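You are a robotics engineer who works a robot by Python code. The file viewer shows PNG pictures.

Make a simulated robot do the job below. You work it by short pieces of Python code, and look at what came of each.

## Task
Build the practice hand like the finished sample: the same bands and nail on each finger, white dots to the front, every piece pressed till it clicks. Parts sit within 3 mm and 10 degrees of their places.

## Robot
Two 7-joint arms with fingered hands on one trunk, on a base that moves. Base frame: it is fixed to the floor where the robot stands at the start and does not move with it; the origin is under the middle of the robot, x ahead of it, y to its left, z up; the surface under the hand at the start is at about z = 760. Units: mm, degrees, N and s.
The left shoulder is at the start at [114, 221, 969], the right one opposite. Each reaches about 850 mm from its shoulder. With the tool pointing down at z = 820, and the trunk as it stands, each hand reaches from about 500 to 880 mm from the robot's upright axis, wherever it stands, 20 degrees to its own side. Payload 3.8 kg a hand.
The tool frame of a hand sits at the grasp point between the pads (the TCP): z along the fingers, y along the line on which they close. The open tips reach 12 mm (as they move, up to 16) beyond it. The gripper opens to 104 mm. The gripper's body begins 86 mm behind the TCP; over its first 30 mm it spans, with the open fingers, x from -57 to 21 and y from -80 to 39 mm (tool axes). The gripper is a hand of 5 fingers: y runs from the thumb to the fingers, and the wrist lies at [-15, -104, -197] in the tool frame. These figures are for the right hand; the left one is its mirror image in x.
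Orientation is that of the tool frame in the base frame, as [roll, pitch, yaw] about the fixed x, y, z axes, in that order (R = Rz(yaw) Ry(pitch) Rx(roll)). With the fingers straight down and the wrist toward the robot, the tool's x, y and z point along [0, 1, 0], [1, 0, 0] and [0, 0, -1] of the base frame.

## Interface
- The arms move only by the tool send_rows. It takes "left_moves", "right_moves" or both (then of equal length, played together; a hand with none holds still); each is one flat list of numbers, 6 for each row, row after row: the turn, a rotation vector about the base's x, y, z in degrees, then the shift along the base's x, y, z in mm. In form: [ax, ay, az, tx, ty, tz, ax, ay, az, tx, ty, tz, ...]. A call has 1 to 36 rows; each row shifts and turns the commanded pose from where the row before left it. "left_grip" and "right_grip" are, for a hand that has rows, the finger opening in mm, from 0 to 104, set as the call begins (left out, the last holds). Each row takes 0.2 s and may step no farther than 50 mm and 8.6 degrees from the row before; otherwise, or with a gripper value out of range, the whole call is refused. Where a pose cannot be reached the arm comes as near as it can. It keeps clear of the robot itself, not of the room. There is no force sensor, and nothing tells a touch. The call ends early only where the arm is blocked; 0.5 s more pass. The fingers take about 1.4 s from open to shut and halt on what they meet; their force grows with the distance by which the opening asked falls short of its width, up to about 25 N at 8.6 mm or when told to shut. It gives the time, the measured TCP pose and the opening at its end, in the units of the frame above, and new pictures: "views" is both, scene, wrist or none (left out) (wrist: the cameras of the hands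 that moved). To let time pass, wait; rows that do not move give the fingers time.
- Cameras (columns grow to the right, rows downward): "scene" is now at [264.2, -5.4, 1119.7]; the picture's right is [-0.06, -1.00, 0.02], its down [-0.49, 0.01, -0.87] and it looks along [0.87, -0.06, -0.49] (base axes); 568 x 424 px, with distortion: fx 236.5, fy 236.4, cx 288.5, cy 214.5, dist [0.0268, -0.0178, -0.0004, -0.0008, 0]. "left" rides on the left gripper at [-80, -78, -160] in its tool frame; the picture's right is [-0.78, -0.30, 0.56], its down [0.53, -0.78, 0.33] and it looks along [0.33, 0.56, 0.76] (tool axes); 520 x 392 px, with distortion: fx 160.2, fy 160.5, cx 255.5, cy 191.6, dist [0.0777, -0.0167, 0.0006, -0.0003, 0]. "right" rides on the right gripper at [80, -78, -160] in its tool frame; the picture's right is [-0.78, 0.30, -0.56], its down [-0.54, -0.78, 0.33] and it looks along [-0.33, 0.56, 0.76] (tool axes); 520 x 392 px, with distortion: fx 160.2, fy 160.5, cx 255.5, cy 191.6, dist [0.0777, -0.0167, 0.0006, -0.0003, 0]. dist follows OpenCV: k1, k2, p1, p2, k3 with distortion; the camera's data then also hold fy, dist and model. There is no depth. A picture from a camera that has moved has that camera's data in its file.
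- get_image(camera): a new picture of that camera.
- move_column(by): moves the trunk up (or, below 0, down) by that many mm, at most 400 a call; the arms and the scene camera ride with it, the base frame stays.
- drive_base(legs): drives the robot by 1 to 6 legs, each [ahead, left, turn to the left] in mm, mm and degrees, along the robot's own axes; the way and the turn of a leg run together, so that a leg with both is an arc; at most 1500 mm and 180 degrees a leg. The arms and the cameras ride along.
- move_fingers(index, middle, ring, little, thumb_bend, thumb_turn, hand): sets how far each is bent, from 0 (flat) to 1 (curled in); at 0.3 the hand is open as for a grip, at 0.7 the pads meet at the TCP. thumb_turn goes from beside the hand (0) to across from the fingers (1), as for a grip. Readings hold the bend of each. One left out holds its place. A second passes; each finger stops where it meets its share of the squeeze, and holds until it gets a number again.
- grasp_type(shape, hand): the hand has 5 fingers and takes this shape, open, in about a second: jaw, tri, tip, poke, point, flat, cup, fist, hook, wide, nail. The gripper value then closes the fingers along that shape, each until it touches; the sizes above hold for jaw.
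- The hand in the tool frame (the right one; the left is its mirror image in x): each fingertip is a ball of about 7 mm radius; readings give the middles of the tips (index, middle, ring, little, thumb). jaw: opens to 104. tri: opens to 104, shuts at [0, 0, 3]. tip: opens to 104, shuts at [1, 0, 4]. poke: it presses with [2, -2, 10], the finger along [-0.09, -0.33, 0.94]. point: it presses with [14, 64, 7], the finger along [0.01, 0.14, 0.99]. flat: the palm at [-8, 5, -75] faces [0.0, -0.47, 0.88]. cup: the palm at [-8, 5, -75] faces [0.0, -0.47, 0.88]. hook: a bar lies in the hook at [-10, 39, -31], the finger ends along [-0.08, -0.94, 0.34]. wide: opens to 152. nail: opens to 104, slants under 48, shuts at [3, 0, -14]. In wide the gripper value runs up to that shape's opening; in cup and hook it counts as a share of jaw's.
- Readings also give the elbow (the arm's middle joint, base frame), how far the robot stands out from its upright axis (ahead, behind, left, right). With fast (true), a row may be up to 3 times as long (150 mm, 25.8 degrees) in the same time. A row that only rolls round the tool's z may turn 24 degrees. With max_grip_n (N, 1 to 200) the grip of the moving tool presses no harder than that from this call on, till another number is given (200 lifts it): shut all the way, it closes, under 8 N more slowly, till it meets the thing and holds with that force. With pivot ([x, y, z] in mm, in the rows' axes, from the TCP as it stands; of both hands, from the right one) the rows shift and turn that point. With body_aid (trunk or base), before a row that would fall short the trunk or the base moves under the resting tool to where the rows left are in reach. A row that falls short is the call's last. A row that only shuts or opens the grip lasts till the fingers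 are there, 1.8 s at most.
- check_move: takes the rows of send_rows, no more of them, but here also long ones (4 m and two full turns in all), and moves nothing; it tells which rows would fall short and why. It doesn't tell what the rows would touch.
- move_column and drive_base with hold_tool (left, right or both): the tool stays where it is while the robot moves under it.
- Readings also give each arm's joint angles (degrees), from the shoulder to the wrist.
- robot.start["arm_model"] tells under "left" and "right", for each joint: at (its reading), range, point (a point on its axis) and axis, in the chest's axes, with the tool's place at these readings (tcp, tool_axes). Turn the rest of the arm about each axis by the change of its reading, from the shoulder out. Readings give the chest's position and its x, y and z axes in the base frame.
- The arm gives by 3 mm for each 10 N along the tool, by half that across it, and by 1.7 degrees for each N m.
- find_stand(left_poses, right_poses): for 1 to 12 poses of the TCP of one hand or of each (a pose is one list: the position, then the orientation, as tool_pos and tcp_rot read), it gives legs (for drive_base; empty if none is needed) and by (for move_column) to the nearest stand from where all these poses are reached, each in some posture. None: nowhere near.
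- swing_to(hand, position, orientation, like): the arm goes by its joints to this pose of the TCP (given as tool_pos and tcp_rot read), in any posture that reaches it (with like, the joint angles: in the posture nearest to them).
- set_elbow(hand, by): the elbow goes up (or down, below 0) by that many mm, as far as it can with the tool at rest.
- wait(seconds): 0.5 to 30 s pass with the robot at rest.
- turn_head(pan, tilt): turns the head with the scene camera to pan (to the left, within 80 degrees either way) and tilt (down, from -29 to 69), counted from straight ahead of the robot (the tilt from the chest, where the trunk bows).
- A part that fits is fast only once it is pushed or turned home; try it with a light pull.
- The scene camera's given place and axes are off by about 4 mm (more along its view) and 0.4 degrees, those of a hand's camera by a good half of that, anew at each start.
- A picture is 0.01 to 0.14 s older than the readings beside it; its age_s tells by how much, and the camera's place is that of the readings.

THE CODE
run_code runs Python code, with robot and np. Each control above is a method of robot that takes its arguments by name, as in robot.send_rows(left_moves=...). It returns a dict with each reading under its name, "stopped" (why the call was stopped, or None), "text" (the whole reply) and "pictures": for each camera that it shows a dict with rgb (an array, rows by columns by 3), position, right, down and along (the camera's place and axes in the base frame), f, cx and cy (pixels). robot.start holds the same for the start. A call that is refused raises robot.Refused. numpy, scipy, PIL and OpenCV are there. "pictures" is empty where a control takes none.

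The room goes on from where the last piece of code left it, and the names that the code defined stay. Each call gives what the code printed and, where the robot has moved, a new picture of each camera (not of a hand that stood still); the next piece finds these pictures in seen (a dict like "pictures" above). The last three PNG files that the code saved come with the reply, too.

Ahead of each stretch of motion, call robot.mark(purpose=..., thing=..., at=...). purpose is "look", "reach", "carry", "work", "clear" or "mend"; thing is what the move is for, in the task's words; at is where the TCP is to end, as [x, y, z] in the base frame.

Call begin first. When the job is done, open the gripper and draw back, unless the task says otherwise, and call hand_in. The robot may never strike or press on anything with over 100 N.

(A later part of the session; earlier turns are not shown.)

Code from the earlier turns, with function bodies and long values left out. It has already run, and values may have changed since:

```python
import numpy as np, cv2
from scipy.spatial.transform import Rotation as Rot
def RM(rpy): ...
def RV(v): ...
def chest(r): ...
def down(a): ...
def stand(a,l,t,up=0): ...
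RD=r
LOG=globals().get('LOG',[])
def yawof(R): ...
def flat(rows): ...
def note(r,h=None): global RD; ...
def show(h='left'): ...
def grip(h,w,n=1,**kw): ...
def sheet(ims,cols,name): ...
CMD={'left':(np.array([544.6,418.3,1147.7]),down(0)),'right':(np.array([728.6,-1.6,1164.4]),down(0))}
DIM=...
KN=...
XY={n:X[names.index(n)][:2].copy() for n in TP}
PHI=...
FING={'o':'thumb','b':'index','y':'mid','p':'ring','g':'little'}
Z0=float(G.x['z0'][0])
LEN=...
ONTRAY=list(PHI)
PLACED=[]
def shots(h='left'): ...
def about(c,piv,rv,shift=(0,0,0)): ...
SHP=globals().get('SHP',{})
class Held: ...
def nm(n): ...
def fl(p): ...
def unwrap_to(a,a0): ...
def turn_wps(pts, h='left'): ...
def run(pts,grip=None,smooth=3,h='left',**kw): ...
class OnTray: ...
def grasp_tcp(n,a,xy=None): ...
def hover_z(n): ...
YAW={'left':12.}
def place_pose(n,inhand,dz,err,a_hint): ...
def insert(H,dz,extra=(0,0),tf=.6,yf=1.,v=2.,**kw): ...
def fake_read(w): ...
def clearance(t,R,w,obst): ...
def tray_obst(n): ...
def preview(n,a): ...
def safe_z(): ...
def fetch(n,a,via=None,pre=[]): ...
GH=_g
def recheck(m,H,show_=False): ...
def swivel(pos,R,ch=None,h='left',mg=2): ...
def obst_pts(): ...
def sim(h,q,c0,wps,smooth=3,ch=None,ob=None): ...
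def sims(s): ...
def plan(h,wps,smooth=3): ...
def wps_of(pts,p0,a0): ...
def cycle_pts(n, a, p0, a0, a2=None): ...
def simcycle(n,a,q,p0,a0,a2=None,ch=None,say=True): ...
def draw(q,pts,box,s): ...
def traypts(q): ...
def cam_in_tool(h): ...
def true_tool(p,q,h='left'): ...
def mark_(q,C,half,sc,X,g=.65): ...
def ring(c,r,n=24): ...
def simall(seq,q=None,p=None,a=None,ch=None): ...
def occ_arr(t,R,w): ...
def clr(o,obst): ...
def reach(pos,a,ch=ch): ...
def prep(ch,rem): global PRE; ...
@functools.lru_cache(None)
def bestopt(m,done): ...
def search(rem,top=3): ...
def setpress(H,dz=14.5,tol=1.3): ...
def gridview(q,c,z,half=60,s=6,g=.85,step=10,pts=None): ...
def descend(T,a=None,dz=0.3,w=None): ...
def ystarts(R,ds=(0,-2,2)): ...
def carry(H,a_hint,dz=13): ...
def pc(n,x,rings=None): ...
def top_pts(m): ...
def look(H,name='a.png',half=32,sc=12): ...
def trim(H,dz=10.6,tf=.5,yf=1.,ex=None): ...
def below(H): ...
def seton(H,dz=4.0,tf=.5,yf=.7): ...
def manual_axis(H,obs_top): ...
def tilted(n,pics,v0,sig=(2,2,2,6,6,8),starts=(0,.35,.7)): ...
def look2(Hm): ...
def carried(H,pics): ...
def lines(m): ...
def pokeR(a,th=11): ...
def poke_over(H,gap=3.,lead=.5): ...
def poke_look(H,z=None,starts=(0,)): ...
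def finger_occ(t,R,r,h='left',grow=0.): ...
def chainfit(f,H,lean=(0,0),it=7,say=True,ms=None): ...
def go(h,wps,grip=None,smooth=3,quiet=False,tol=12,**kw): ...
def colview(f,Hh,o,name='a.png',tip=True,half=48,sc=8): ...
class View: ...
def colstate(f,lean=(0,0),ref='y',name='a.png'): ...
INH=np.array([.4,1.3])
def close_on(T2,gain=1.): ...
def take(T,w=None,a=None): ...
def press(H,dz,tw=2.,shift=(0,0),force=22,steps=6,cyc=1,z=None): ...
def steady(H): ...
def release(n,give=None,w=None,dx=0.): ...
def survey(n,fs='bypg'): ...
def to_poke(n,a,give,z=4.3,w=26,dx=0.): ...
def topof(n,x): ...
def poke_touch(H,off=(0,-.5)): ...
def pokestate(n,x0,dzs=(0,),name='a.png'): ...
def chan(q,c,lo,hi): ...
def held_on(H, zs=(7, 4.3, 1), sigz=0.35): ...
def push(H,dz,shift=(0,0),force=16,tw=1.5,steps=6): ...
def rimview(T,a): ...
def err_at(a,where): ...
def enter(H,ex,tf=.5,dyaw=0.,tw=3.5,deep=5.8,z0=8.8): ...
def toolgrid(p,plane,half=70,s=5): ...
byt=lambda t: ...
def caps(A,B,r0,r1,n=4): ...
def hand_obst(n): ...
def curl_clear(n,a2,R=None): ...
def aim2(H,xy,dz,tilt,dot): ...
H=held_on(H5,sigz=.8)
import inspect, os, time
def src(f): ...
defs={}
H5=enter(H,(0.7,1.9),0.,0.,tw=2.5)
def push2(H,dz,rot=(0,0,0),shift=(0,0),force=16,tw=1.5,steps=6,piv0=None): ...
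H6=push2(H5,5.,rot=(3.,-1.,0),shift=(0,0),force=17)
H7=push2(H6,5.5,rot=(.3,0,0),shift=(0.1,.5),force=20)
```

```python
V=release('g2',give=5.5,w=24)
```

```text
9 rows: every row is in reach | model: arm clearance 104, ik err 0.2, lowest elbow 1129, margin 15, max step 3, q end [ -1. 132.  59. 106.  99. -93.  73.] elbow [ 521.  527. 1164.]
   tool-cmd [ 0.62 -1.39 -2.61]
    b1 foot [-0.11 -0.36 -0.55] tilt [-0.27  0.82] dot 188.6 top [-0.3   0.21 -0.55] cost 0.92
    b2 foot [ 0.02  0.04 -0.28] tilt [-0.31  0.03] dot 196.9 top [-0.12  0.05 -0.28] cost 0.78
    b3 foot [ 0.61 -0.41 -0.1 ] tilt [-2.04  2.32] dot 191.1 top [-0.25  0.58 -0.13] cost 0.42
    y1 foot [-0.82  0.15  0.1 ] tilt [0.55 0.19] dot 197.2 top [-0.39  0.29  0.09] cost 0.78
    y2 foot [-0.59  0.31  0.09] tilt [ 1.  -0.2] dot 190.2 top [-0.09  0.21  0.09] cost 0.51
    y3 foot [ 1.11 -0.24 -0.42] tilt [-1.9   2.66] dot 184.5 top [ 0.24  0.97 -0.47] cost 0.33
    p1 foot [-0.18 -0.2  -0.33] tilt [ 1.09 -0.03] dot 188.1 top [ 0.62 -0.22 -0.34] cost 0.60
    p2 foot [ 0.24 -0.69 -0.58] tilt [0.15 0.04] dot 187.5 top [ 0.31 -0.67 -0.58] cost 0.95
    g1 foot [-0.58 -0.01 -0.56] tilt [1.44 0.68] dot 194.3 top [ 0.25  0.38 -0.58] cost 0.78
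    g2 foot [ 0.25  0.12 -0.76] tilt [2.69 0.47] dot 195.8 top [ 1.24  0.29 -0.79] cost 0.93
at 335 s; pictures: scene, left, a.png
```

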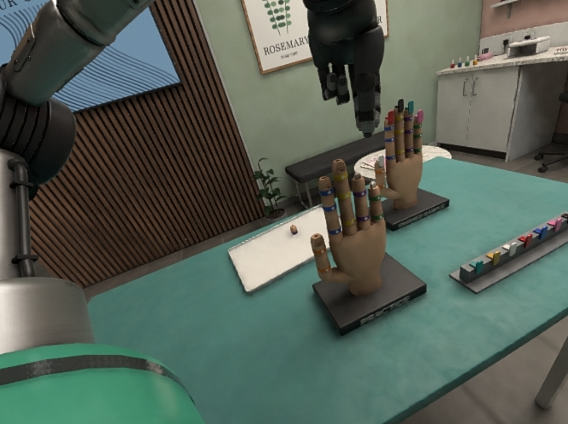

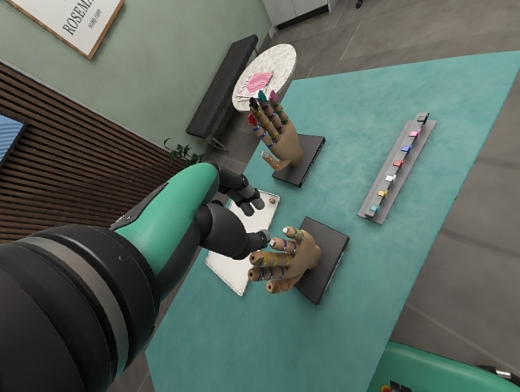

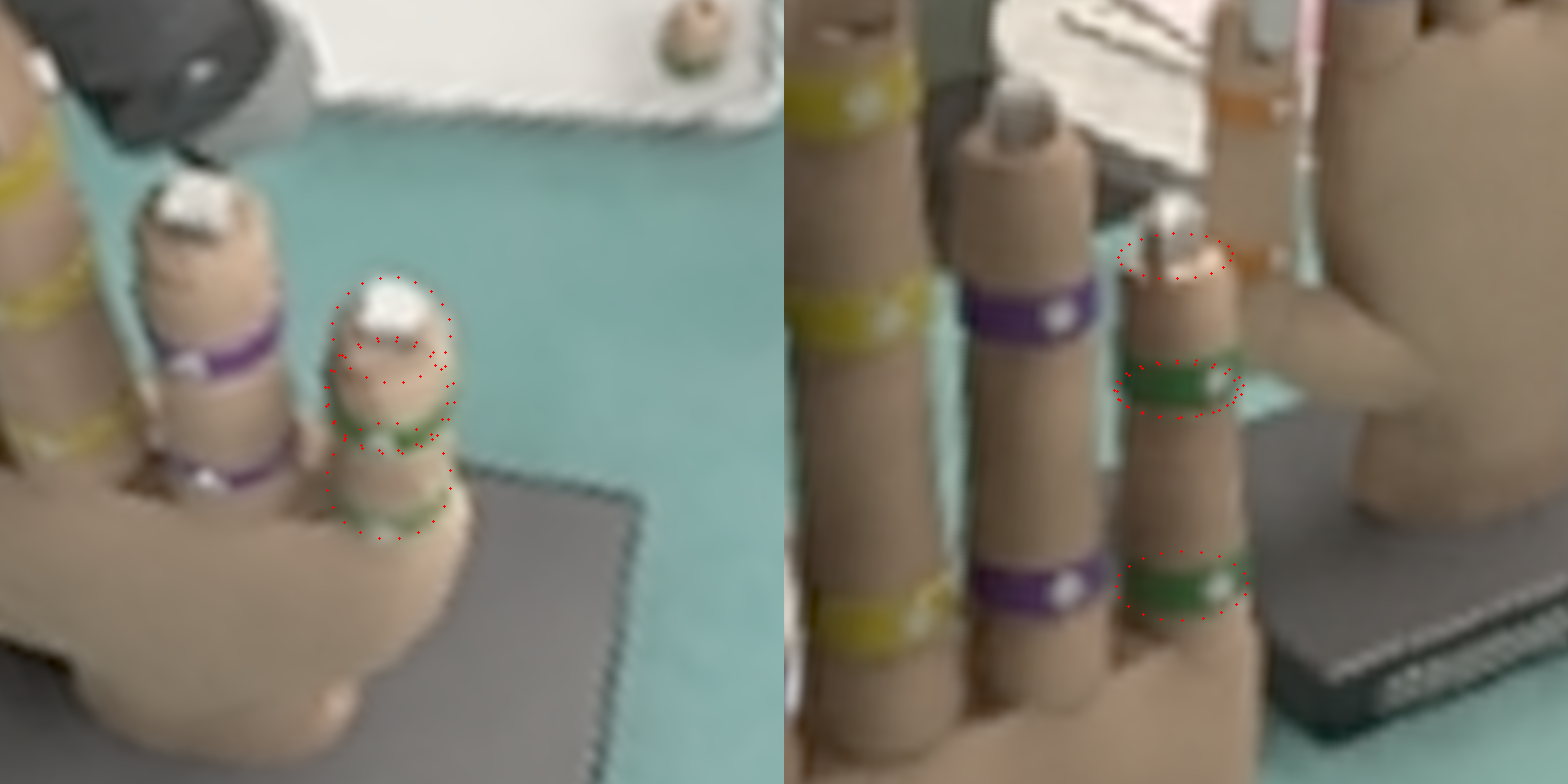

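```python
print(ONTRAY,PLACED,LEN,DIM,SHP,GH,PHI['g3'],PHI['p3'])
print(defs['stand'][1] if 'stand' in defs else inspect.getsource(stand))
print(defs['chest'][1]);print(defs['obst_pts'][1]);print(defs['clearance'][1]);print(defs['fake_read'][1]);print(defs['tray_obst'][1])
q=RD['left_joint angles'];p0=CMD['left'][0];a0=YAW['left']
for a in (-150,-160,-170,-180,-190):
    preview('g3',a);print('   curl',curl_clear('g3',a+162.7));simcycle('g3',a,q,p0,a0,a+162.7)
for a in (10,20,30,40):
    preview('g3',a);print('   curl',curl_clear('g3',a+162.7-360));simcycle('g3',a,q,p0,a0,a+162.7-360)
```

```text
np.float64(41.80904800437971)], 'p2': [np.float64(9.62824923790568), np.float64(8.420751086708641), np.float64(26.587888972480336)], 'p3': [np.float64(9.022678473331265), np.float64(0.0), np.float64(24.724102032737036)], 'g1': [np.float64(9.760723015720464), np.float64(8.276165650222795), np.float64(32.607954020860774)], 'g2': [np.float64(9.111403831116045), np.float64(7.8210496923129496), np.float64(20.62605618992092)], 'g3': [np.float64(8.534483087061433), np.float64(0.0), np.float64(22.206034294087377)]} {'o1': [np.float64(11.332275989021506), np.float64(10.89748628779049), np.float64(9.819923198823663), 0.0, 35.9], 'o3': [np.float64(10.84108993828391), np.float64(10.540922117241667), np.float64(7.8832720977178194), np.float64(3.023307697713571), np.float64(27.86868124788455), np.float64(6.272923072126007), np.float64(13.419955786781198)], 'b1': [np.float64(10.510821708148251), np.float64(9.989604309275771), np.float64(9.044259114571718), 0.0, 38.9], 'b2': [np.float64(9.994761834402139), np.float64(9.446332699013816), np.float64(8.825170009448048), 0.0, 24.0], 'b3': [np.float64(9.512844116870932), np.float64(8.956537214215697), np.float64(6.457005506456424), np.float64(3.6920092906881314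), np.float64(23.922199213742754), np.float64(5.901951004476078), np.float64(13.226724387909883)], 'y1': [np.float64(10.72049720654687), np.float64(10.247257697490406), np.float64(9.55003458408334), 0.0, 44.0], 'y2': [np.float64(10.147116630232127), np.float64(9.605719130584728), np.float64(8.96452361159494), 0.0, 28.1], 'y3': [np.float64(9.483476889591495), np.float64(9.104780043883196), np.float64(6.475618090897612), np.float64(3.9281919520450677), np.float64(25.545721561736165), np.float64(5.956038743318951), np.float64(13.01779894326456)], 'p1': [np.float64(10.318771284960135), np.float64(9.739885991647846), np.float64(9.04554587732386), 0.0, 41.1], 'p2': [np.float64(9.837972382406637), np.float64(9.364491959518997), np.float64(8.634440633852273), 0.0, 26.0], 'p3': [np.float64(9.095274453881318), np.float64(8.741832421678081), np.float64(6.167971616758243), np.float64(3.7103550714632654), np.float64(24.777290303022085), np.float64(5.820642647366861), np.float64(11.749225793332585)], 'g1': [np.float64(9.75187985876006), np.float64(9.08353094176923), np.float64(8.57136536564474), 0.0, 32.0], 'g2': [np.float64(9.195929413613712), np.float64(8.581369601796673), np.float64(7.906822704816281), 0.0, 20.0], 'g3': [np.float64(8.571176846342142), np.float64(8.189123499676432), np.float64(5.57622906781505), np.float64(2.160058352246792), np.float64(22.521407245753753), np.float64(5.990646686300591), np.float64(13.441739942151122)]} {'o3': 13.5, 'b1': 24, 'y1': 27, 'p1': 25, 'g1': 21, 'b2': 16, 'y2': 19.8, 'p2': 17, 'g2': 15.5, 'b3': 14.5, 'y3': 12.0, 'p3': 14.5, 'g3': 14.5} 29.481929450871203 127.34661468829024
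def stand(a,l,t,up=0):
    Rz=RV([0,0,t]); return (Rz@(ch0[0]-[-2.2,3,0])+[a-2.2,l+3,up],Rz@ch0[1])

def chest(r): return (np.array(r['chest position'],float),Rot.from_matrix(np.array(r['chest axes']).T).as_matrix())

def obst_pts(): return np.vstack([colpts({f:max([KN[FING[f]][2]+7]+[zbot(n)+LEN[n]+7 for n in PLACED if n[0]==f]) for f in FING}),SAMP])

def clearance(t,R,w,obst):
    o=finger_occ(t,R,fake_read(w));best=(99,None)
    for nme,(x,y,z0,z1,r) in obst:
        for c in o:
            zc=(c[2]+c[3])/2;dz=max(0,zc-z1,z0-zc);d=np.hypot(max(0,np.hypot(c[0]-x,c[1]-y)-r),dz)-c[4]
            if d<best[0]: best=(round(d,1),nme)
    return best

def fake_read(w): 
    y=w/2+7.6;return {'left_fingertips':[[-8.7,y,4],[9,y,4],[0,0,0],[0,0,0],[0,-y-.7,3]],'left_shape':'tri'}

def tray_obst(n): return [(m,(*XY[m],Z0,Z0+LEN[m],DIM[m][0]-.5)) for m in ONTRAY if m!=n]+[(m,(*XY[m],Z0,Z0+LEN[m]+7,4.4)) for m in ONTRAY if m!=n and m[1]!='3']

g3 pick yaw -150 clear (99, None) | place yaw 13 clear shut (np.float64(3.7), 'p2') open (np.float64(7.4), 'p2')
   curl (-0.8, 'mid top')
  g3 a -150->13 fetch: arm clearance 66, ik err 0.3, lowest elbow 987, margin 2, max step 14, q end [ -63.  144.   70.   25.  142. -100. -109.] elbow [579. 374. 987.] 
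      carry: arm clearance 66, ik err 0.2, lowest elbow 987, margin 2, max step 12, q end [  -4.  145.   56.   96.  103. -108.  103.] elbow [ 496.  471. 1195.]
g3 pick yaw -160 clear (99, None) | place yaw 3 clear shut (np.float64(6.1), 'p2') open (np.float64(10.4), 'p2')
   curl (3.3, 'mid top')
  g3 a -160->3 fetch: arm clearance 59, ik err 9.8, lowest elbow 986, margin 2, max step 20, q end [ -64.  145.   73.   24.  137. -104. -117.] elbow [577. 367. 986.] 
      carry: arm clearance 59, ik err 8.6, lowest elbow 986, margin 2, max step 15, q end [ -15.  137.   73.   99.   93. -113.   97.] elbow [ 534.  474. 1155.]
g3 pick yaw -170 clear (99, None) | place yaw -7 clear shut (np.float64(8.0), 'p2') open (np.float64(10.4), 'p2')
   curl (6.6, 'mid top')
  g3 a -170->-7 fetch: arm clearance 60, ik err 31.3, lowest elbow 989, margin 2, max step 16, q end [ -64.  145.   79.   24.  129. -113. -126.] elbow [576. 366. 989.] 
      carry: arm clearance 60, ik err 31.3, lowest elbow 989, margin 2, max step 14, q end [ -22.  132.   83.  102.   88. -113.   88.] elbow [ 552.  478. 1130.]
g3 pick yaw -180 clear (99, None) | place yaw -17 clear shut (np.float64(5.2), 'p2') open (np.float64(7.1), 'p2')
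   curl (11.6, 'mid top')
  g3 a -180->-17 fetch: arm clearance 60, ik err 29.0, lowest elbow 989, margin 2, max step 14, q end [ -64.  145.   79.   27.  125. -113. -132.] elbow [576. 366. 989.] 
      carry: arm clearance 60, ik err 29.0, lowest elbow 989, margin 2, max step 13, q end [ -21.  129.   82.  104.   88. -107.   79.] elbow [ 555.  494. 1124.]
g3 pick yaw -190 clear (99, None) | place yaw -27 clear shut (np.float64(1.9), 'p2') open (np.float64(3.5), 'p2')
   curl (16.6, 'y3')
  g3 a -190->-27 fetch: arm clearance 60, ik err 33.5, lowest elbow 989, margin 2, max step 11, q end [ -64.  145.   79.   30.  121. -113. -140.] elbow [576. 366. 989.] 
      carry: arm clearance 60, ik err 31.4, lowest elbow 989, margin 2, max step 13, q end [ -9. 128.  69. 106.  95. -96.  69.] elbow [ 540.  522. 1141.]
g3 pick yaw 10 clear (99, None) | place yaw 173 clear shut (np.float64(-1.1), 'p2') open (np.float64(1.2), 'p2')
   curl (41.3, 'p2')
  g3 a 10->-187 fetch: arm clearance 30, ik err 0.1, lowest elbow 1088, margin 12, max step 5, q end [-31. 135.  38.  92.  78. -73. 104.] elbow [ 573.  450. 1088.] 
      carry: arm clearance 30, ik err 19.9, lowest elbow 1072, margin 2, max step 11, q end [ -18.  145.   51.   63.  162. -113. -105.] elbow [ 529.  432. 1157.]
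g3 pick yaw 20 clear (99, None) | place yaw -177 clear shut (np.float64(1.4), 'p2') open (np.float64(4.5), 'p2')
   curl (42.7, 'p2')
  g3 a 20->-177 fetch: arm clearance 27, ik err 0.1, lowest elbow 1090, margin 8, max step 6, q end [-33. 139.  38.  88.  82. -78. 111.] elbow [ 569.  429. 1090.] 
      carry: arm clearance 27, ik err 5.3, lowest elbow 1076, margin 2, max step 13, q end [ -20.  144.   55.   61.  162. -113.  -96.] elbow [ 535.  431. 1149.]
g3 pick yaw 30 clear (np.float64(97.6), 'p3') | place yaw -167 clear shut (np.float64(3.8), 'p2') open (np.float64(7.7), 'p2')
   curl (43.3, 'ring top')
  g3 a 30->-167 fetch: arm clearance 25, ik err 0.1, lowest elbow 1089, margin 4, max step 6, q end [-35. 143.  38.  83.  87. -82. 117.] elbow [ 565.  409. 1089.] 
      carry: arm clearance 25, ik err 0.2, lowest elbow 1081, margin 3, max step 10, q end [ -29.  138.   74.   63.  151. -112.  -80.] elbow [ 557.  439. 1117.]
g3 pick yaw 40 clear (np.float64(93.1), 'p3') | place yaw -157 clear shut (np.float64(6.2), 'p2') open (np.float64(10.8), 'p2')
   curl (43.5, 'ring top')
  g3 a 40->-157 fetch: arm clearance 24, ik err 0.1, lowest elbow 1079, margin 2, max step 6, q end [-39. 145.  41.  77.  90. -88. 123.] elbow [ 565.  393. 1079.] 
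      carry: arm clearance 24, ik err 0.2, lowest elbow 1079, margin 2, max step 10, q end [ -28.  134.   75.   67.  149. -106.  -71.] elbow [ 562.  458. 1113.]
at 335 s; pictures: none, as the robot has not moved
```

```python
print(RD['robot x, y, heading'],RD['stands out'],seen['scene']['position'])
def chest_at(x,y,hd,up=0):
    x0,y0,h0=RD['robot x, y, heading'];c,R=chest(RD);Rz=RV([0,0,hd-h0]);return (Rz@(c-[x0,y0,0])+[x,y,up],Rz@R)
def ride(c,x,y,hd,up=0):
    x0,y0,h0=RD['robot x, y, heading'];Rz=RV([0,0,hd-h0]);return (Rz@(c[0]-[x0,y0,0])+[x,y,up],Rz@c[1])
x0,y0,h0=RD['robot x, y, heading']
for ah,lf,tn in ((40,0,0),(55,-15,0),(70,-30,0),(70,-30,5),(100,-50,0),(100,-50,8)):
    d=RV([0,0,h0])@np.array([ah,lf,0.]);S=(x0+d[0],y0+d[1],h0+tn);ch=chest_at(*S);c=ride(CMD['left'],*S);print(ah,lf,tn,np.round(S))
    for a in (-165,-172):
        q2,p2,a2,s1,s2=simcycle('g3',a,RD['left_joint angles'],c[0],YAW['left']+tn,a+162.7,ch=ch)
    simcycle('p3',-65,q2,p2,a2,ch=ch)
```

```text
[65.3, 425.5, -50.7] [684.0, 355.0, 499.0, 338.0] [ 260.8  286.4 1124.9]
40 0 0 [ 91. 395. -51.]
  g3 a -165->-2 fetch: arm clearance 92, ik err 0.1, lowest elbow 1002, margin 8, max step 11, q end [ -58.  136.   65.   42.  141. -102. -117.] elbow [ 615.  383. 1002.] 
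      carry: arm clearance 92, ik err 0.3, lowest elbow 1002, margin 8, max step 12, q end [  -0.  135.   61.  108.  102. -106.   95.] elbow [ 536.  489. 1177.]
  g3 a -172->-9 fetch: arm clearance 75, ik err 0.1, lowest elbow 999, margin 4, max step 11, q end [ -60.  139.   66.   37.  139. -107. -124.] elbow [611. 365. 999.] 
      carry: arm clearance 75, ik err 0.3, lowest elbow 999, margin 6, max step 11, q end [   0.  132.   61.  110.  101. -103.   89.] elbow [ 541.  499. 1169.]
  p3 a -65->-0 fetch: arm clearance 144, ik err 0.3, lowest elbow 934, margin 12, max step 12, q end [-11.  80.  40.  95.  92. -63. -17.] elbow [556. 625. 934.] 
      carry: arm clearance 136, ik err 0.3, lowest elbow 934, margin 4, max step 14, q end [  -0.  131.   64.  112.  101. -111.   97.] elbow [ 545.  503. 1164.]
55 -15 0 [ 89. 373. -51.]
  g3 a -165->-2 fetch: arm clearance 95, ik err 0.1, lowest elbow 1006, margin 9, max step 11, q end [ -56.  132.   64.   47.  140. -101. -117.] elbow [ 616.  384. 1006.] 
      carry: arm clearance 95, ik err 0.3, lowest elbow 1006, margin 6, max step 11, q end [  -0.  130.   63.  111.  100. -109.   94.] elbow [ 543.  483. 1162.]
  g3 a -172->-9 fetch: arm clearance 81, ik err 0.1, lowest elbow 1004, margin 5, max step 11, q end [ -58.  135.   64.   43.  139. -105. -124.] elbow [ 614.  368. 1004.] 
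      carry: arm clearance 81, ik err 0.3, lowest elbow 1004, margin 8, max step 11, q end [   0.  127.   64.  113.   99. -106.   88.] elbow [ 547.  493. 1154.]
  p3 a -65->-0 fetch: arm clearance 144, ik err 0.3, lowest elbow 919, margin 9, max step 13, q end [-10.  76.  43.  95.  91. -66. -20.] elbow [546. 610. 919.] 
      carry: arm clearance 136, ik err 0.3, lowest elbow 919, margin 2, max step 14, q end [   1.  126.   65.  115.  101. -113.   96.] elbow [ 547.  498. 1152.]
70 -30 0 [ 86. 352. -51.]
  g3 a -165->-2 fetch: arm clearance 96, ik err 0.1, lowest elbow 1010, margin 10, max step 11, q end [ -54.  128.   62.   51.  140. -101. -118.] elbow [ 616.  383. 1010.] 
      carry: arm clearance 96, ik err 0.3, lowest elbow 1010, margin 3, max step 11, q end [  -1.  126.   66.  114.   99. -112.   94.] elbow [ 550.  476. 1147.]
  g3 a -172->-9 fetch: arm clearance 82, ik err 0.1, lowest elbow 1008, margin 5, max step 11, q end [ -56.  131.   62.   47.  139. -105. -124.] elbow [ 614.  368. 1008.] 
      carry: arm clearance 84, ik err 0.3, lowest elbow 1008, margin 6, max step 11, q end [  -0.  123.   66.  115.   98. -109.   87.] elbow [ 553.  486. 1138.]
  p3 a -65->-0 fetch: arm clearance 144, ik err 0.3, lowest elbow 906, margin 6, max step 13, q end [-10.  73.  46.  95.  90. -69. -23.] elbow [536. 594. 906.] 
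      carry: arm clearance 136, ik err 0.3, lowest elbow 906, margin 2, max step 13, q end [   6.  124.   60.  117.  102. -113.   95.] elbow [ 541.  498. 1147.]
70 -30 5 [ 86. 352. -46.]
  g3 a -165->-2 fetch: arm clearance 84, ik err 0.1, lowest elbow 1003, margin 7, max step 11, q end [ -59.  138.   66.   43.  140. -103. -119.] elbow [ 608.  375. 1003.] 
      carry: arm clearance 84, ik err 0.3, lowest elbow 1003, margin 7, max step 12, q end [   2.  134.   60.  111.  103. -104.   92.] elbow [ 518.  493. 1178.]
  g3 a -172->-9 fetch: arm clearance 67, ik err 0.1, lowest elbow 1000, margin 3, max step 11, q end [ -60.  142.   66.   38.  138. -107. -125.] elbow [ 605.  358. 1000.] 
      carry: arm clearance 68, ik err 0.3, lowest elbow 1000, margin 5, max step 11, q end [   2.  131.   61.  112.  103. -101.   86.] elbow [ 522.  503. 1170.]
  p3 a -65->-0 fetch: arm clearance 144, ik err 0.3, lowest elbow 958, margin 14, max step 13, q end [-14.  86.  39.  93. 100. -59. -22.] elbow [542. 613. 958.] 
      carry: arm clearance 136, ik err 0.3, lowest elbow 958, margin 6, max step 14, q end [   2.  130.   64.  114.  103. -109.   94.] elbow [ 526.  507. 1164.]
100 -50 0 [ 90. 316. -51.]
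  g3 a -165->-2 fetch: arm clearance 91, ik err 0.1, lowest elbow 1015, margin 11, max step 11, q end [ -49.  121.   58.   59.  139. -100. -118.] elbow [ 618.  385. 1015.] 
      carry: arm clearance 91, ik err 0.3, lowest elbow 997, margin 2, max step 11, q end [   9.  121.   60.  119.  101. -113.   92.] elbow [ 546.  474. 1138.]
  g3 a -172->-9 fetch: arm clearance 83, ik err 0.1, lowest elbow 1015, margin 7, max step 11, q end [ -51.  123.   58.   57.  138. -103. -124.] elbow [ 619.  372. 1015.] 
      carry: arm clearance 83, ik err 0.3, lowest elbow 1000, margin 2, max step 12, q end [   4.  117.   66.  120.   99. -113.   86.] elbow [ 558.  476. 1119.]
  p3 a -65->-0 fetch: arm clearance 144, ik err 0.3, lowest elbow 870, margin 2, max step 14, q end [ -4.  65.  48.  95.  85. -78. -27.] elbow [524. 559. 870.] 
      carry: arm clearance 136, ik err 0.3, lowest elbow 870, margin 2, max step 16, q end [  20.  121.   50.  122.  105. -112.   92.] elbow [ 529.  499. 1141.]
100 -50 8 [ 90. 316. -43.]
  g3 a -165->-2 fetch: arm clearance 88, ik err 0.1, lowest elbow 1008, margin 9, max step 11, q end [ -57.  136.   65.   49.  140. -102. -119.] elbow [ 610.  377. 1008.] 
      carry: arm clearance 88, ik err 0.3, lowest elbow 1008, margin 9, max step 11, q end [   4.  132.   61.  114.  104. -104.   91.] elbow [ 513.  492. 1173.]
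  g3 a -172->-9 fetch: arm clearance 73, ik err 0.1, lowest elbow 1006, margin 4, max step 12, q end [ -58.  139.   65.   45.  138. -106. -125.] elbow [ 609.  362. 1006.] 
      carry: arm clearance 75, ik err 0.3, lowest elbow 1006, margin 7, max step 11, q end [   4.  129.   62.  115.  104. -101.   84.] elbow [ 517.  502. 1164.]
  p3 a -65->-0 fetch: arm clearance 144, ik err 0.3, lowest elbow 958, margin 14, max step 13, q end [-13.  86.  38.  93. 102. -59. -25.] elbow [532. 600. 958.] 
      carry: arm clearance 136, ik err 0.3, lowest elbow 958, margin 6, max step 14, q end [   3.  127.   65.  117.  104. -109.   93.] elbow [ 520.  506. 1158.]
at 335 s; pictures: none, as the robot has not moved
```

```python
def drive(legs,**kw):
    b0=list(RD['robot x, y, heading']);e0={h:np.array(RD[h+'_tool_pos'])-CMD[h][0] for h in CMD}
    r=robot.drive_base(legs=legs,**kw);b1=r['robot x, y, heading']
    for h in CMD:
        CMD[h]=ride(CMD[h],*b1)
        if h in YAW: YAW[h]=YAW[h]+b1[2]-b0[2]
    note(r);print('base',b1,'stopped',r['stopped'],'chest',r['chest position'])
    for h in CMD: print('  ',h,'err before',e0[h],'after',np.array(RD[h+'_tool_pos'])-CMD[h][0],'rot',Rot.from_matrix(RM(RD[h+'_tcp_rot'])@CMD[h][1].T).as_rotvec(degrees=True))
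    return r
GH['g3']=12.0;GH['p3']=12.0
robot.mark(purpose="reach",thing=nm('g3'),at=fl(grasp_tcp('g3',-168)))
r=drive([[40,0,0]])
print(YAW,CMD['left'])
simcycle('g3',-168,RD['left_joint angles'],CMD['left'][0],YAW['left'],-168+162.7);
```

```text
base [89.2, 390.1, -50.8] stopped None chest [134.1, 335.0, 987.7]
   left err before [ 1.21 -0.44  0.66] after [1.58 6.34 0.26] rot [ 0.13  0.05 -0.14]
   right err before [-13.6  16.1  -0.1] after [-13.94  23.78   0.7 ] rot [0.  0.  0.1]
{'left': np.float64(-22.762522809284064)} (array([ 593.32,  122.56, 1058.24]), array([[ 0.39,  0.92,  0.  ],
       [ 0.92, -0.39, -0.  ],
       [-0.  ,  0.  , -1.  ]]))
  g3 a -168->-5 fetch: arm clearance 83, ik err 0.1, lowest elbow 999, margin 6, max step 11, q end [ -60.  138.   66.   39.  140. -104. -120.] elbow [613. 375. 999.] 
      carry: arm clearance 83, ik err 0.3, lowest elbow 999, margin 6, max step 12, q end [  -1.  134.   62.  109.  101. -105.   92.] elbow [ 540.  493. 1172.]
at 337 s; pictures: scene, right, left
```

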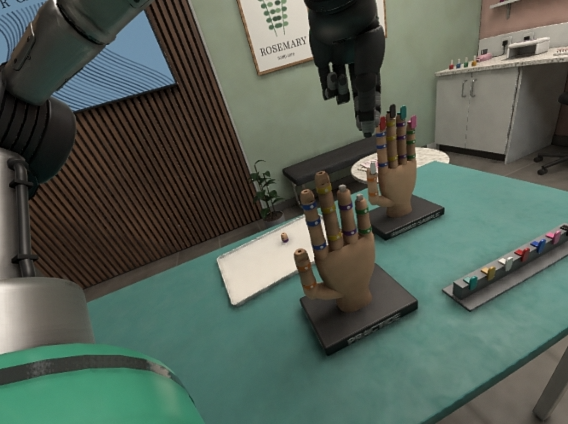

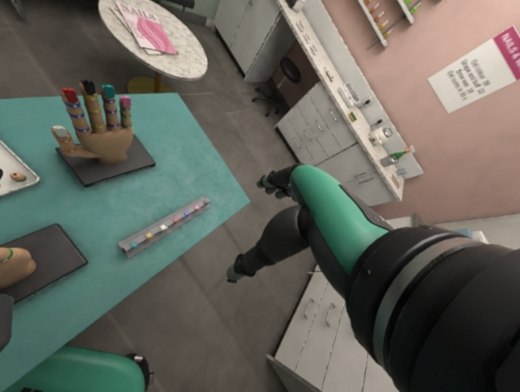

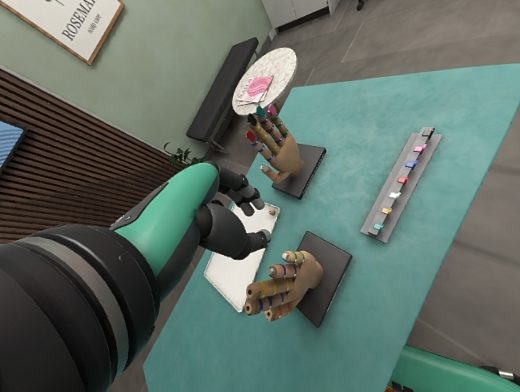

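```python
CMD['left']=(np.array(RD['left_tool_pos'])-[1.2,-.44,.66],CMD['left'][1]);CMD['right']=(np.array(RD['right_tool_pos']),RM(RD['right_tcp_rot']))
n='g3';a=-168
T=fetch(n,a);rimview(T,a)
```

```text
22 rows: every row is in reach | model: arm clearance 90, ik err 0.2, lowest elbow 1010, margin 8, max step 11, q end [ -57.  138.   66.   39.  140. -106. -119.] elbow [ 612.  376. 1010.]
left t 341.8 pos [757.4 152.3 804.8] yaw -167.9 err [ 1.15 -1.9  -0.6 ] rot [-0.17 -0.14  0.1 ] open 29.7 stopped None
   q [-56.2, 138.2, 64.5, 38.8, 141.0, -105.9, -118.9] elbow [612.0, 376.7, 1012.9] chest [134.6, 334.5, 987.5]
   tips [[-7.6, 23.2, 4.0], [9.1, 22.4, 4.3], [24.4, -7.1, -55.1], [35.9, -7.8, -62.1], [0.2, -24.2, 3.4]] [0.58, 0.58, 0.95, 0.96, 0.59, 1.0]
g3 moved [0.22 0.  ] dot 29.2 (was 29.5) sd [0.06 0.09 0.97] tool-cmd [ 3.31 -2.01 -1.79] in hand [-1.45  4.21 41.7 ]
at 342 s; pictures: scene, left, a.png
```

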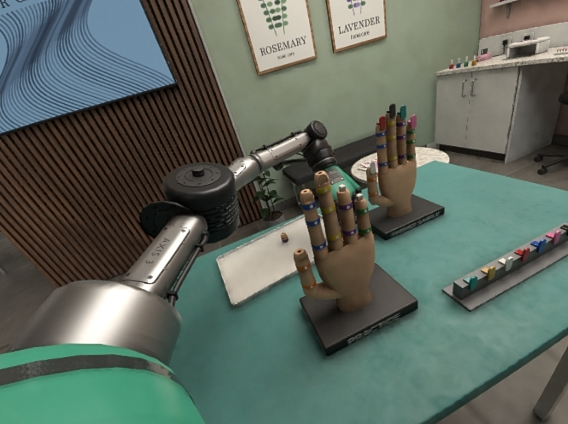

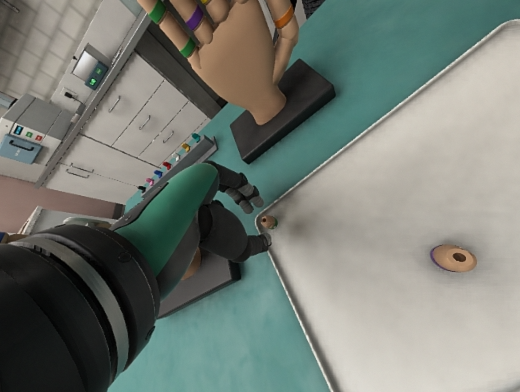

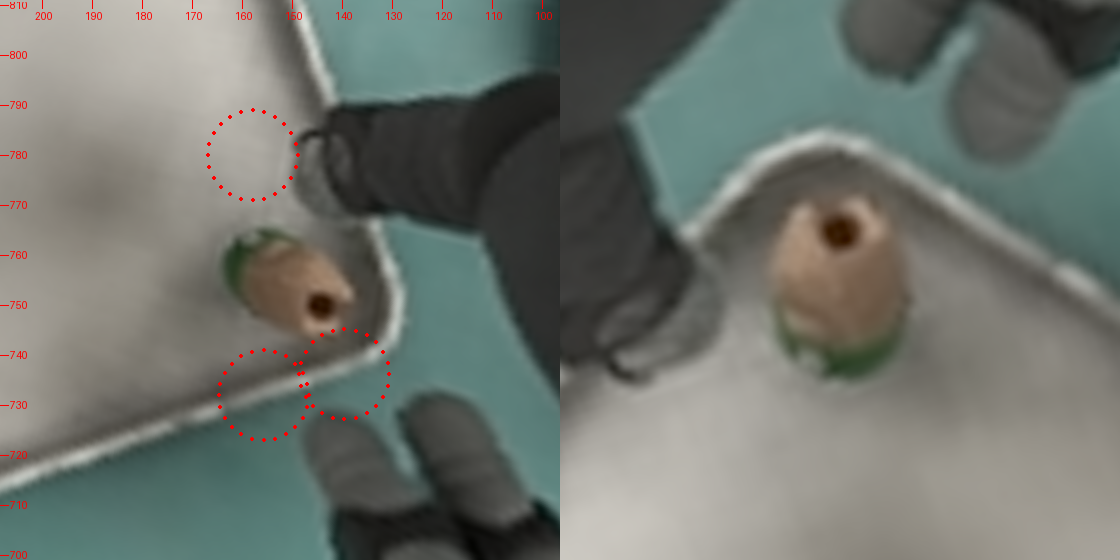

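```python
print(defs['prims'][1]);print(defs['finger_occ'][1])
last=None
for h,c,r in LOG:
    t=np.array(r['left_fingertips'])
    if r['left_opening']<20 and r['left_shape']=='tri':
        s=(round(r['left_opening']),round(r['left_tool_pos'][2]/20))
        if s!=last and r['left_tool_pos'][2]<800: print(r['clock'],r['left_tool_pos'],r['left_opening'],t[[0,1,4]].tolist())
        last=s
gv=gridview(T.Q[0],XY['g3'],Z0+7,32,12);gv.save('a.png')
```

```text
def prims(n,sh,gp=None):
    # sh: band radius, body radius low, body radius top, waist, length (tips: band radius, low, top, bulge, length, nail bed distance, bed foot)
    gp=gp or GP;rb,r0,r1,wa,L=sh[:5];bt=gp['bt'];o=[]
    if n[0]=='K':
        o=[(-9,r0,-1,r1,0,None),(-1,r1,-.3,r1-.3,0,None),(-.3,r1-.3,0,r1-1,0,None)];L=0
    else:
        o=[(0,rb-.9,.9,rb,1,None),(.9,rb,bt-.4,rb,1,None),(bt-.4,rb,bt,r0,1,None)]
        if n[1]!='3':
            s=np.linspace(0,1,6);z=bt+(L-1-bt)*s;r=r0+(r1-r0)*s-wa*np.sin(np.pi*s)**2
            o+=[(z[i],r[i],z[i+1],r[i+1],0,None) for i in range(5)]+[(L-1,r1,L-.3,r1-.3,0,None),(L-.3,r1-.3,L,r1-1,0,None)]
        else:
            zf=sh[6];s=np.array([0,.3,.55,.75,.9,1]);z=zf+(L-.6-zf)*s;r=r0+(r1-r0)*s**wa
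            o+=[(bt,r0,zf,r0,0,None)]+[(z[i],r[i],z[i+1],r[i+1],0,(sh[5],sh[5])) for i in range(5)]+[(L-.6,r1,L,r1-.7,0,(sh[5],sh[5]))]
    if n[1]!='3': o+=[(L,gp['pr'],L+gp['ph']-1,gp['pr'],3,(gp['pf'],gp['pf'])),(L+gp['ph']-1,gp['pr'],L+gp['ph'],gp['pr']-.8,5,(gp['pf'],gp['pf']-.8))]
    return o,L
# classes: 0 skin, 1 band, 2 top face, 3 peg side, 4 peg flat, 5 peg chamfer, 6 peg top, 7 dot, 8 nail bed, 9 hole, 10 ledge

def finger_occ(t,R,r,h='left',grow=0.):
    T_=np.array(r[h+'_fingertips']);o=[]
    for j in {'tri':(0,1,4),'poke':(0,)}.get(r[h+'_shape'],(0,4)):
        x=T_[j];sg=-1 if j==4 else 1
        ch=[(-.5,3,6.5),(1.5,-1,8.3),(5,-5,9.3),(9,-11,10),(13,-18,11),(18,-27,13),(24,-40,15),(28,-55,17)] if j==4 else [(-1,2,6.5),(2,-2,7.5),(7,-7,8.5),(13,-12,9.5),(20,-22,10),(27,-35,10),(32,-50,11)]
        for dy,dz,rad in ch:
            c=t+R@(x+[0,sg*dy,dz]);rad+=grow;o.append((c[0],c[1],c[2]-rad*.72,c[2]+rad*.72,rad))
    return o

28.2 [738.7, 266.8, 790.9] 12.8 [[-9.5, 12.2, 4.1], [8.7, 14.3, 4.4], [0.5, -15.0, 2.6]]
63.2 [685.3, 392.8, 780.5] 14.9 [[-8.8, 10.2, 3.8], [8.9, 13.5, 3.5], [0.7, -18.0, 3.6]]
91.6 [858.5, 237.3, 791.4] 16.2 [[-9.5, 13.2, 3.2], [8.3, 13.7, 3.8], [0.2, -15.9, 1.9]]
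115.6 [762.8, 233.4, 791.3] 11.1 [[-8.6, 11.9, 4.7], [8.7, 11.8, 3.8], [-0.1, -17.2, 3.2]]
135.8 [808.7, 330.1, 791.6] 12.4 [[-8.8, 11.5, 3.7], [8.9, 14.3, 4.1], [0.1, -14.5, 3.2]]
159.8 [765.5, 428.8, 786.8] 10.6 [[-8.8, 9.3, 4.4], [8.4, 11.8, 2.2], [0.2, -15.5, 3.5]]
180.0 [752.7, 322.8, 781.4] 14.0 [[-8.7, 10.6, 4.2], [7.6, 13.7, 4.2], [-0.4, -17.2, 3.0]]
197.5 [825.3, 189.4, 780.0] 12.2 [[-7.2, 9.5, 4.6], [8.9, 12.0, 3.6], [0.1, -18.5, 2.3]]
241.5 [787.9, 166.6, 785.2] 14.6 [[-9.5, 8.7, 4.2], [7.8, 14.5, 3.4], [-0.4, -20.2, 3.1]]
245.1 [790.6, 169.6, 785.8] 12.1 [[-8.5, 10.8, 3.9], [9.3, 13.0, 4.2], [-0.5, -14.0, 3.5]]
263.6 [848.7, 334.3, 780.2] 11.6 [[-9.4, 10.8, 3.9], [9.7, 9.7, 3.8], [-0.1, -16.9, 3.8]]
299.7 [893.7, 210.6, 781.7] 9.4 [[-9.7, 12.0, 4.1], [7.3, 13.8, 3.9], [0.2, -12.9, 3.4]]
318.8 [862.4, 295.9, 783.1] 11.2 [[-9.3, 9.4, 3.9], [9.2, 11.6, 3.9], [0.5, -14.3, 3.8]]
at 342 s; pictures: a.png
```

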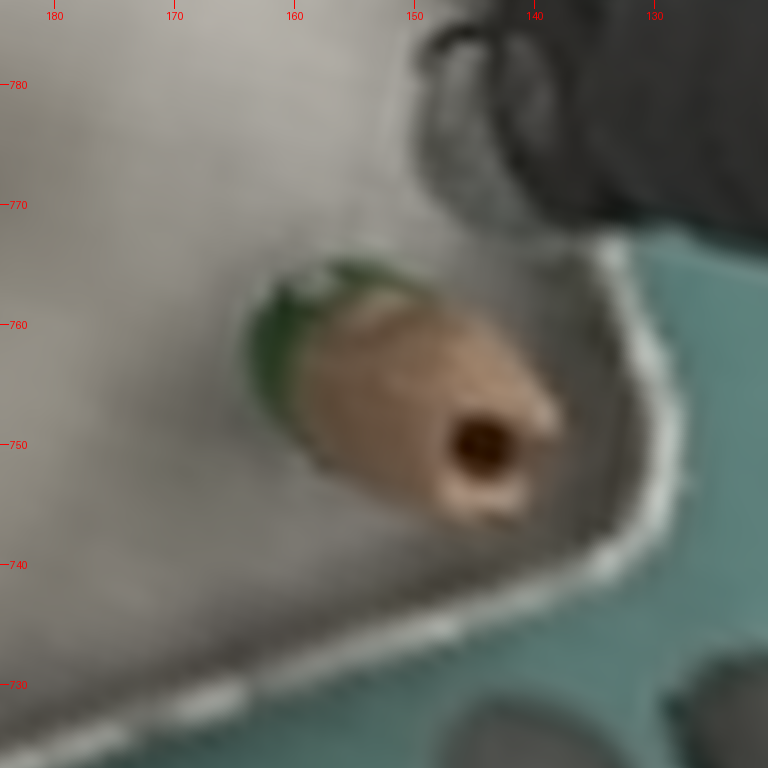

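```python
GH['g3']=12.6
INH0=np.array(INH);print(INH0)
def descend2(T,a,inh,w,dz=.3):
    n=T.n;dR=down(a)@T.cmd[1].T;R=dR@T.R
    tn=T.x[:3]-R@np.array([inh[0],inh[1],GH[n]+3.6+dz]);c=T.cmd[0]+tn-T.t;z0=CMD['left'][0][2]
    run([(np.r_[c[:2],z0-5],a,5,4),(c,a,7)],smooth=2,grip=w)
descend2(T,-167,(.4,2.4),18.5)
T2=OnTray('g3',shots());sheet(T2.ims(30,12)[:2],2,'a.png')
```

```text
[0.4 1.3]
6 rows: every row is in reach | model: arm clearance 90, ik err 0.1, lowest elbow 1004, margin 8, max step 1, q end [ -58.  136.   64.   43.  141. -102. -118.] elbow [ 615.  384. 1004.]
left t 343.5 pos [755.6 152.7 780.8] yaw -167.2 err [ 1.44 -2.86  0.61] rot [-0.29 -0.07 -0.2 ] open 18.6 stopped None
   q [-58.2, 137.0, 64.4, 40.9, 141.0, -102.9, -119.2] elbow [613.4, 381.0, 1002.3] chest [134.2, 334.7, 987.6]
   tips [[-8.5, 17.0, 4.0], [8.8, 15.1, 3.5], [24.4, -7.1, -55.1], [35.9, -7.8, -62.1], [0.2, -16.5, 2.9]] [0.63, 0.64, 0.95, 0.96, 0.63, 1.0]
g3 moved [-0.99 -0.51] dot 28.6 (was 29.5) sd [0.12 0.12 1.06] tool-cmd [ 2.16 -3.13 -0.64] in hand [-0.18  2.3  17.65]
at 343 s; pictures: scene, left, a.png
```

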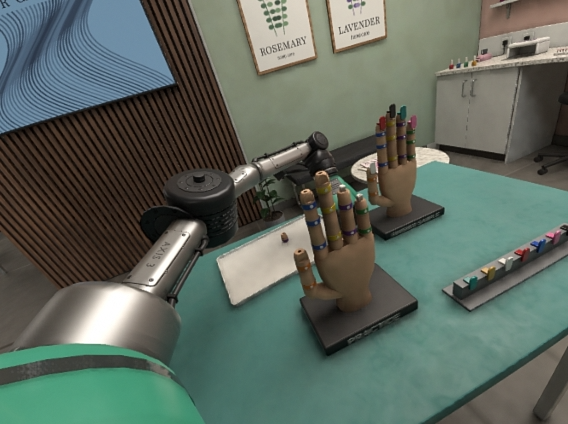

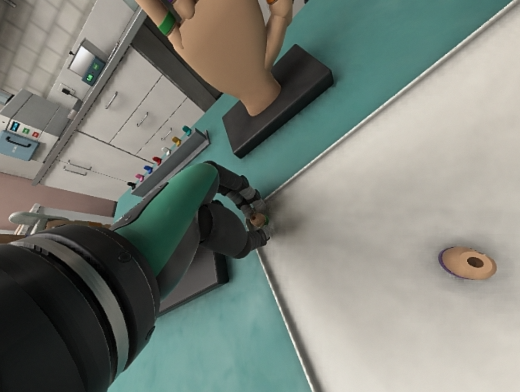

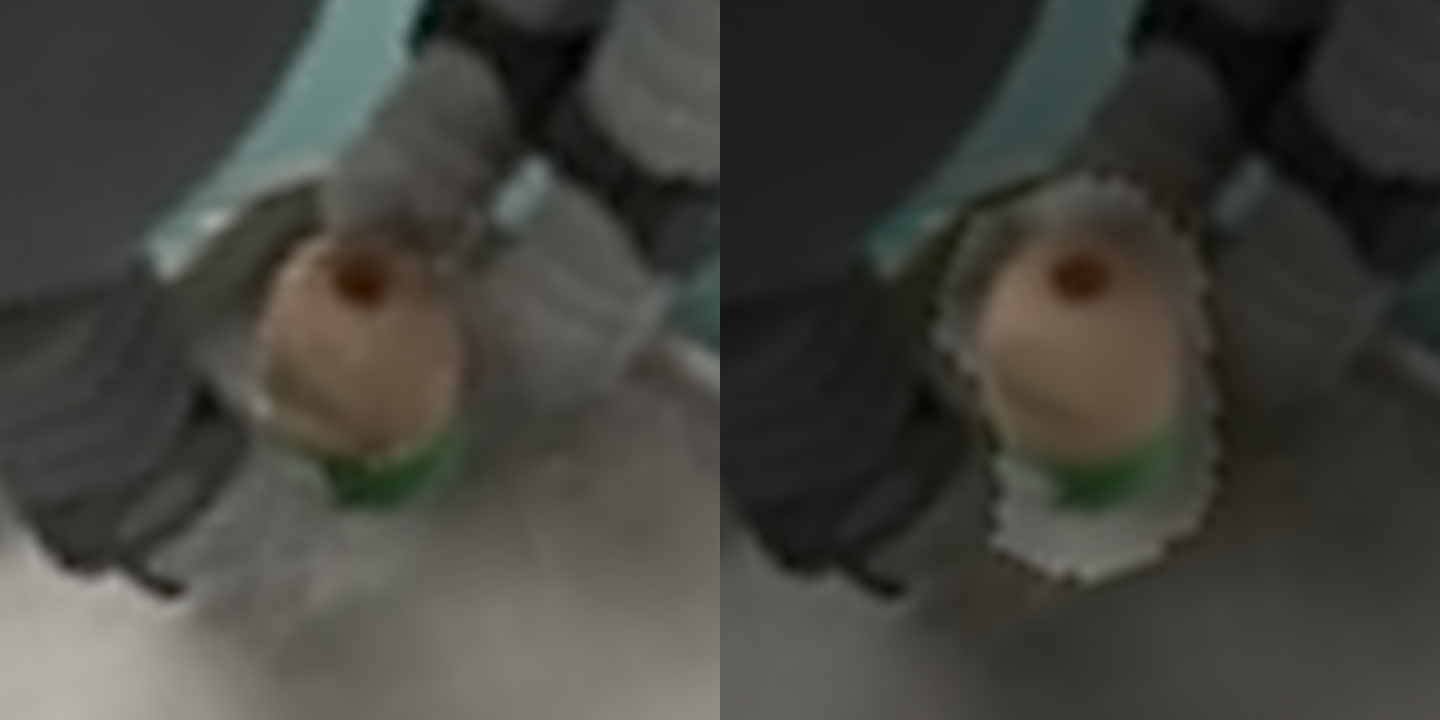

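```python
grip('left',0,max_grip_n=7.5)
H3=Held('g3',shots(),inhand=(T2.inhand[0]-[0,.5,.8],T2.inhand[1]),sig=(2.5,2.5,.8,3,3,5),it=8,starts=ystarts(T2.R,(0,-2,2)));show();sheet(H3.ims(30,12)[:2],2,'a.png');print(H3.x)
```

```text
left t 344.8 pos [755.7 153.  779.9] yaw -167.2 err [ 1.54 -2.56 -0.29] rot [-0.17 -0.14 -0.2 ] open 9.8 stopped None
   q [-58.2, 137.0, 64.4, 41.0, 141.0, -102.8, -119.2] elbow [613.4, 381.0, 1002.3] chest [134.5, 334.5, 987.5]
   tips [[-9.0, 12.1, 4.0], [7.5, 10.6, 4.5], [24.3, -6.9, -59.4], [35.8, -8.0, -66.1], [0.3, -12.7, 3.1]] [0.66, 0.67, 0.98, 0.99, 0.66, 1.0]
g3 off [ 183.41   -4.38 -198.76] tilt [1.41 0.79] dot 28.1 sd [0.51 0.41 0.59 1.24 0.86 3.37] | tool-cmd [ 3.27 -2.96 -0.95] in hand [-0.76  2.09 16.9 ] [-0.21 -1.7 ]
      tries [(-198.8, 129), (-198.5, 129), (-198.8, 129)]
left t 344.8 pos [755.7 153.  779.9] yaw -167.2 err [ 1.54 -2.56 -0.29] rot [-0.17 -0.14 -0.2 ] open 9.8 stopped None
   q [-58.2, 137.0, 64.4, 41.0, 141.0, -102.8, -119.2] elbow [613.4, 381.0, 1002.3] chest [134.5, 334.5, 987.5]
   tips [[-9.0, 12.1, 4.0], [7.5, 10.6, 4.5], [24.3, -6.9, -59.4], [35.8, -8.0, -66.1], [0.3, -12.7, 3.1]] [0.66, 0.67, 0.98, 0.99, 0.66, 1.0]
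[755.28 152.82 762.32   1.41   0.79  28.06]
at 345 s; pictures: scene, left, a.png
```

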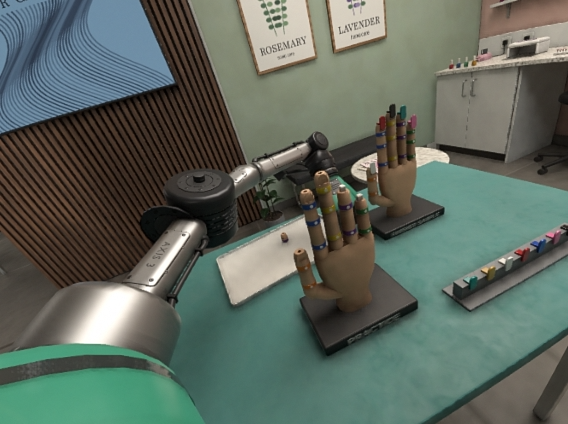

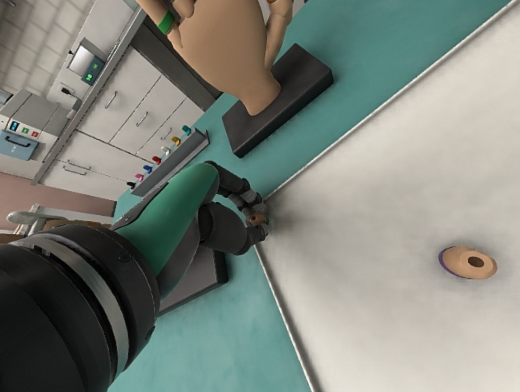

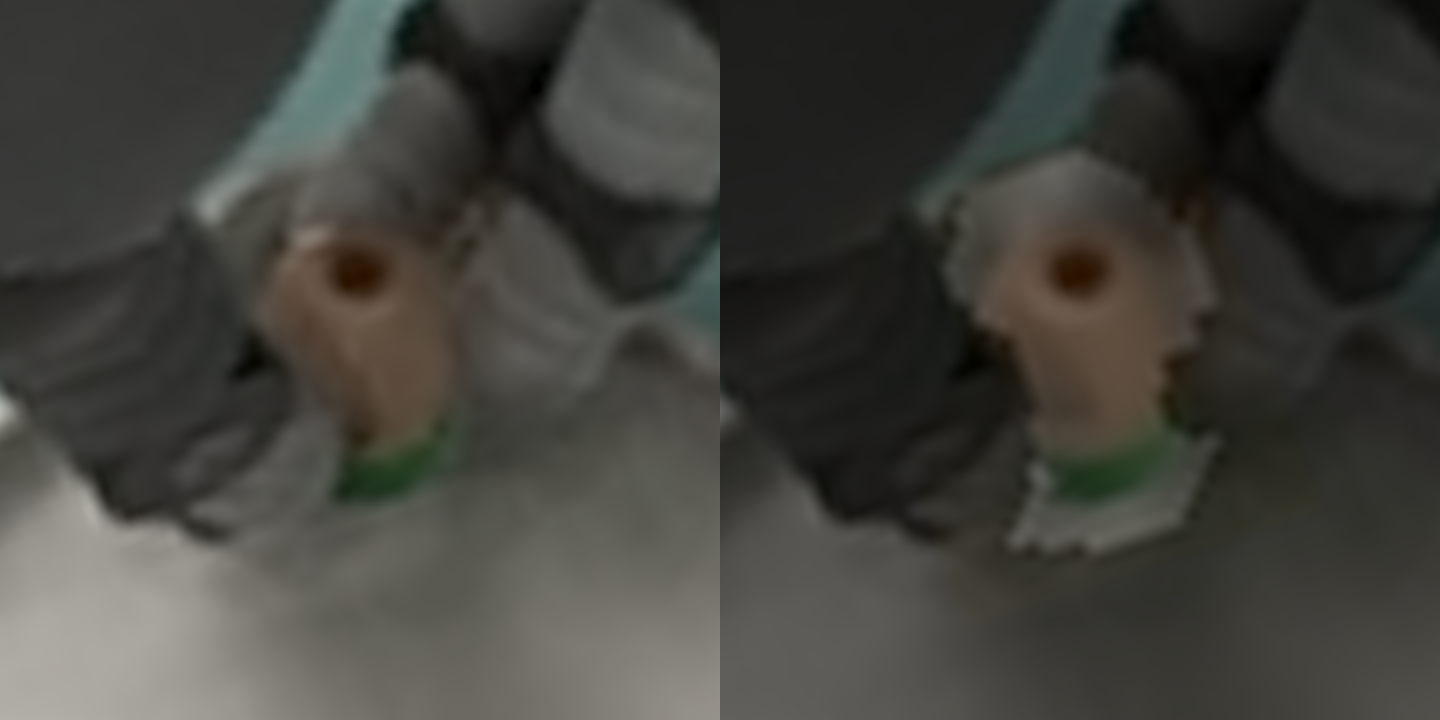

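```python
H3.inhand=(np.array([-.3,2.6,16.8]),H3.inhand[1])
H=carry(H3,-4,14);below(H);look(H)
```

```text
31 rows: every row is in reach | model: arm clearance 93, ik err 0.3, lowest elbow 1004, margin 8, max step 12, q end [  -1.  131.   56.  119.   99. -100.  101.] elbow [ 548.  498. 1162.]
left t 351.3 pos [570.4 155.8 992.3] yaw -3.2 err [ 0.6  -3.63  0.12] rot [ 0.11  0.19 -0.21] open 9.8 stopped None
   q [-4.2, 130.5, 58.7, 118.1, 97.5, -101.6, 101.2] elbow [552.2, 494.1, 1155.4] chest [134.4, 334.6, 987.7]
   tips [[-7.7, 11.6, 3.8], [8.3, 11.2, 3.5], [24.8, -4.8, -65.5], [37.1, -4.9, -69.8], [-0.6, -10.6, 3.0]] [0.68, 0.68, 1.0, 1.0, 0.67, 1.0]
g3 off [ 0.28 -0.61 11.85] tilt [ 0.52 -1.23] dot 190.4 sd [0.24 0.18 0.19 0.62 0.51 1.29] | tool-cmd [ 1.1  -2.55 -1.94] in hand [-0.29  1.33 17.3 ] [-0.99  0.4 ]
      tries [(11.8, 656), (11.7, 659), (11.4, 729)]
   recheck g2 off [0.47 0.03 0.19] tilt [-1.72  3.2 ] dot 193.1 top [-0.16  1.2   0.15] sd [0.12 0.11 0.15 0.46 0.42 0.95]
   piece against the top below: [ 0.44 -1.82]
at 351 s; pictures: scene, left, a.png
```

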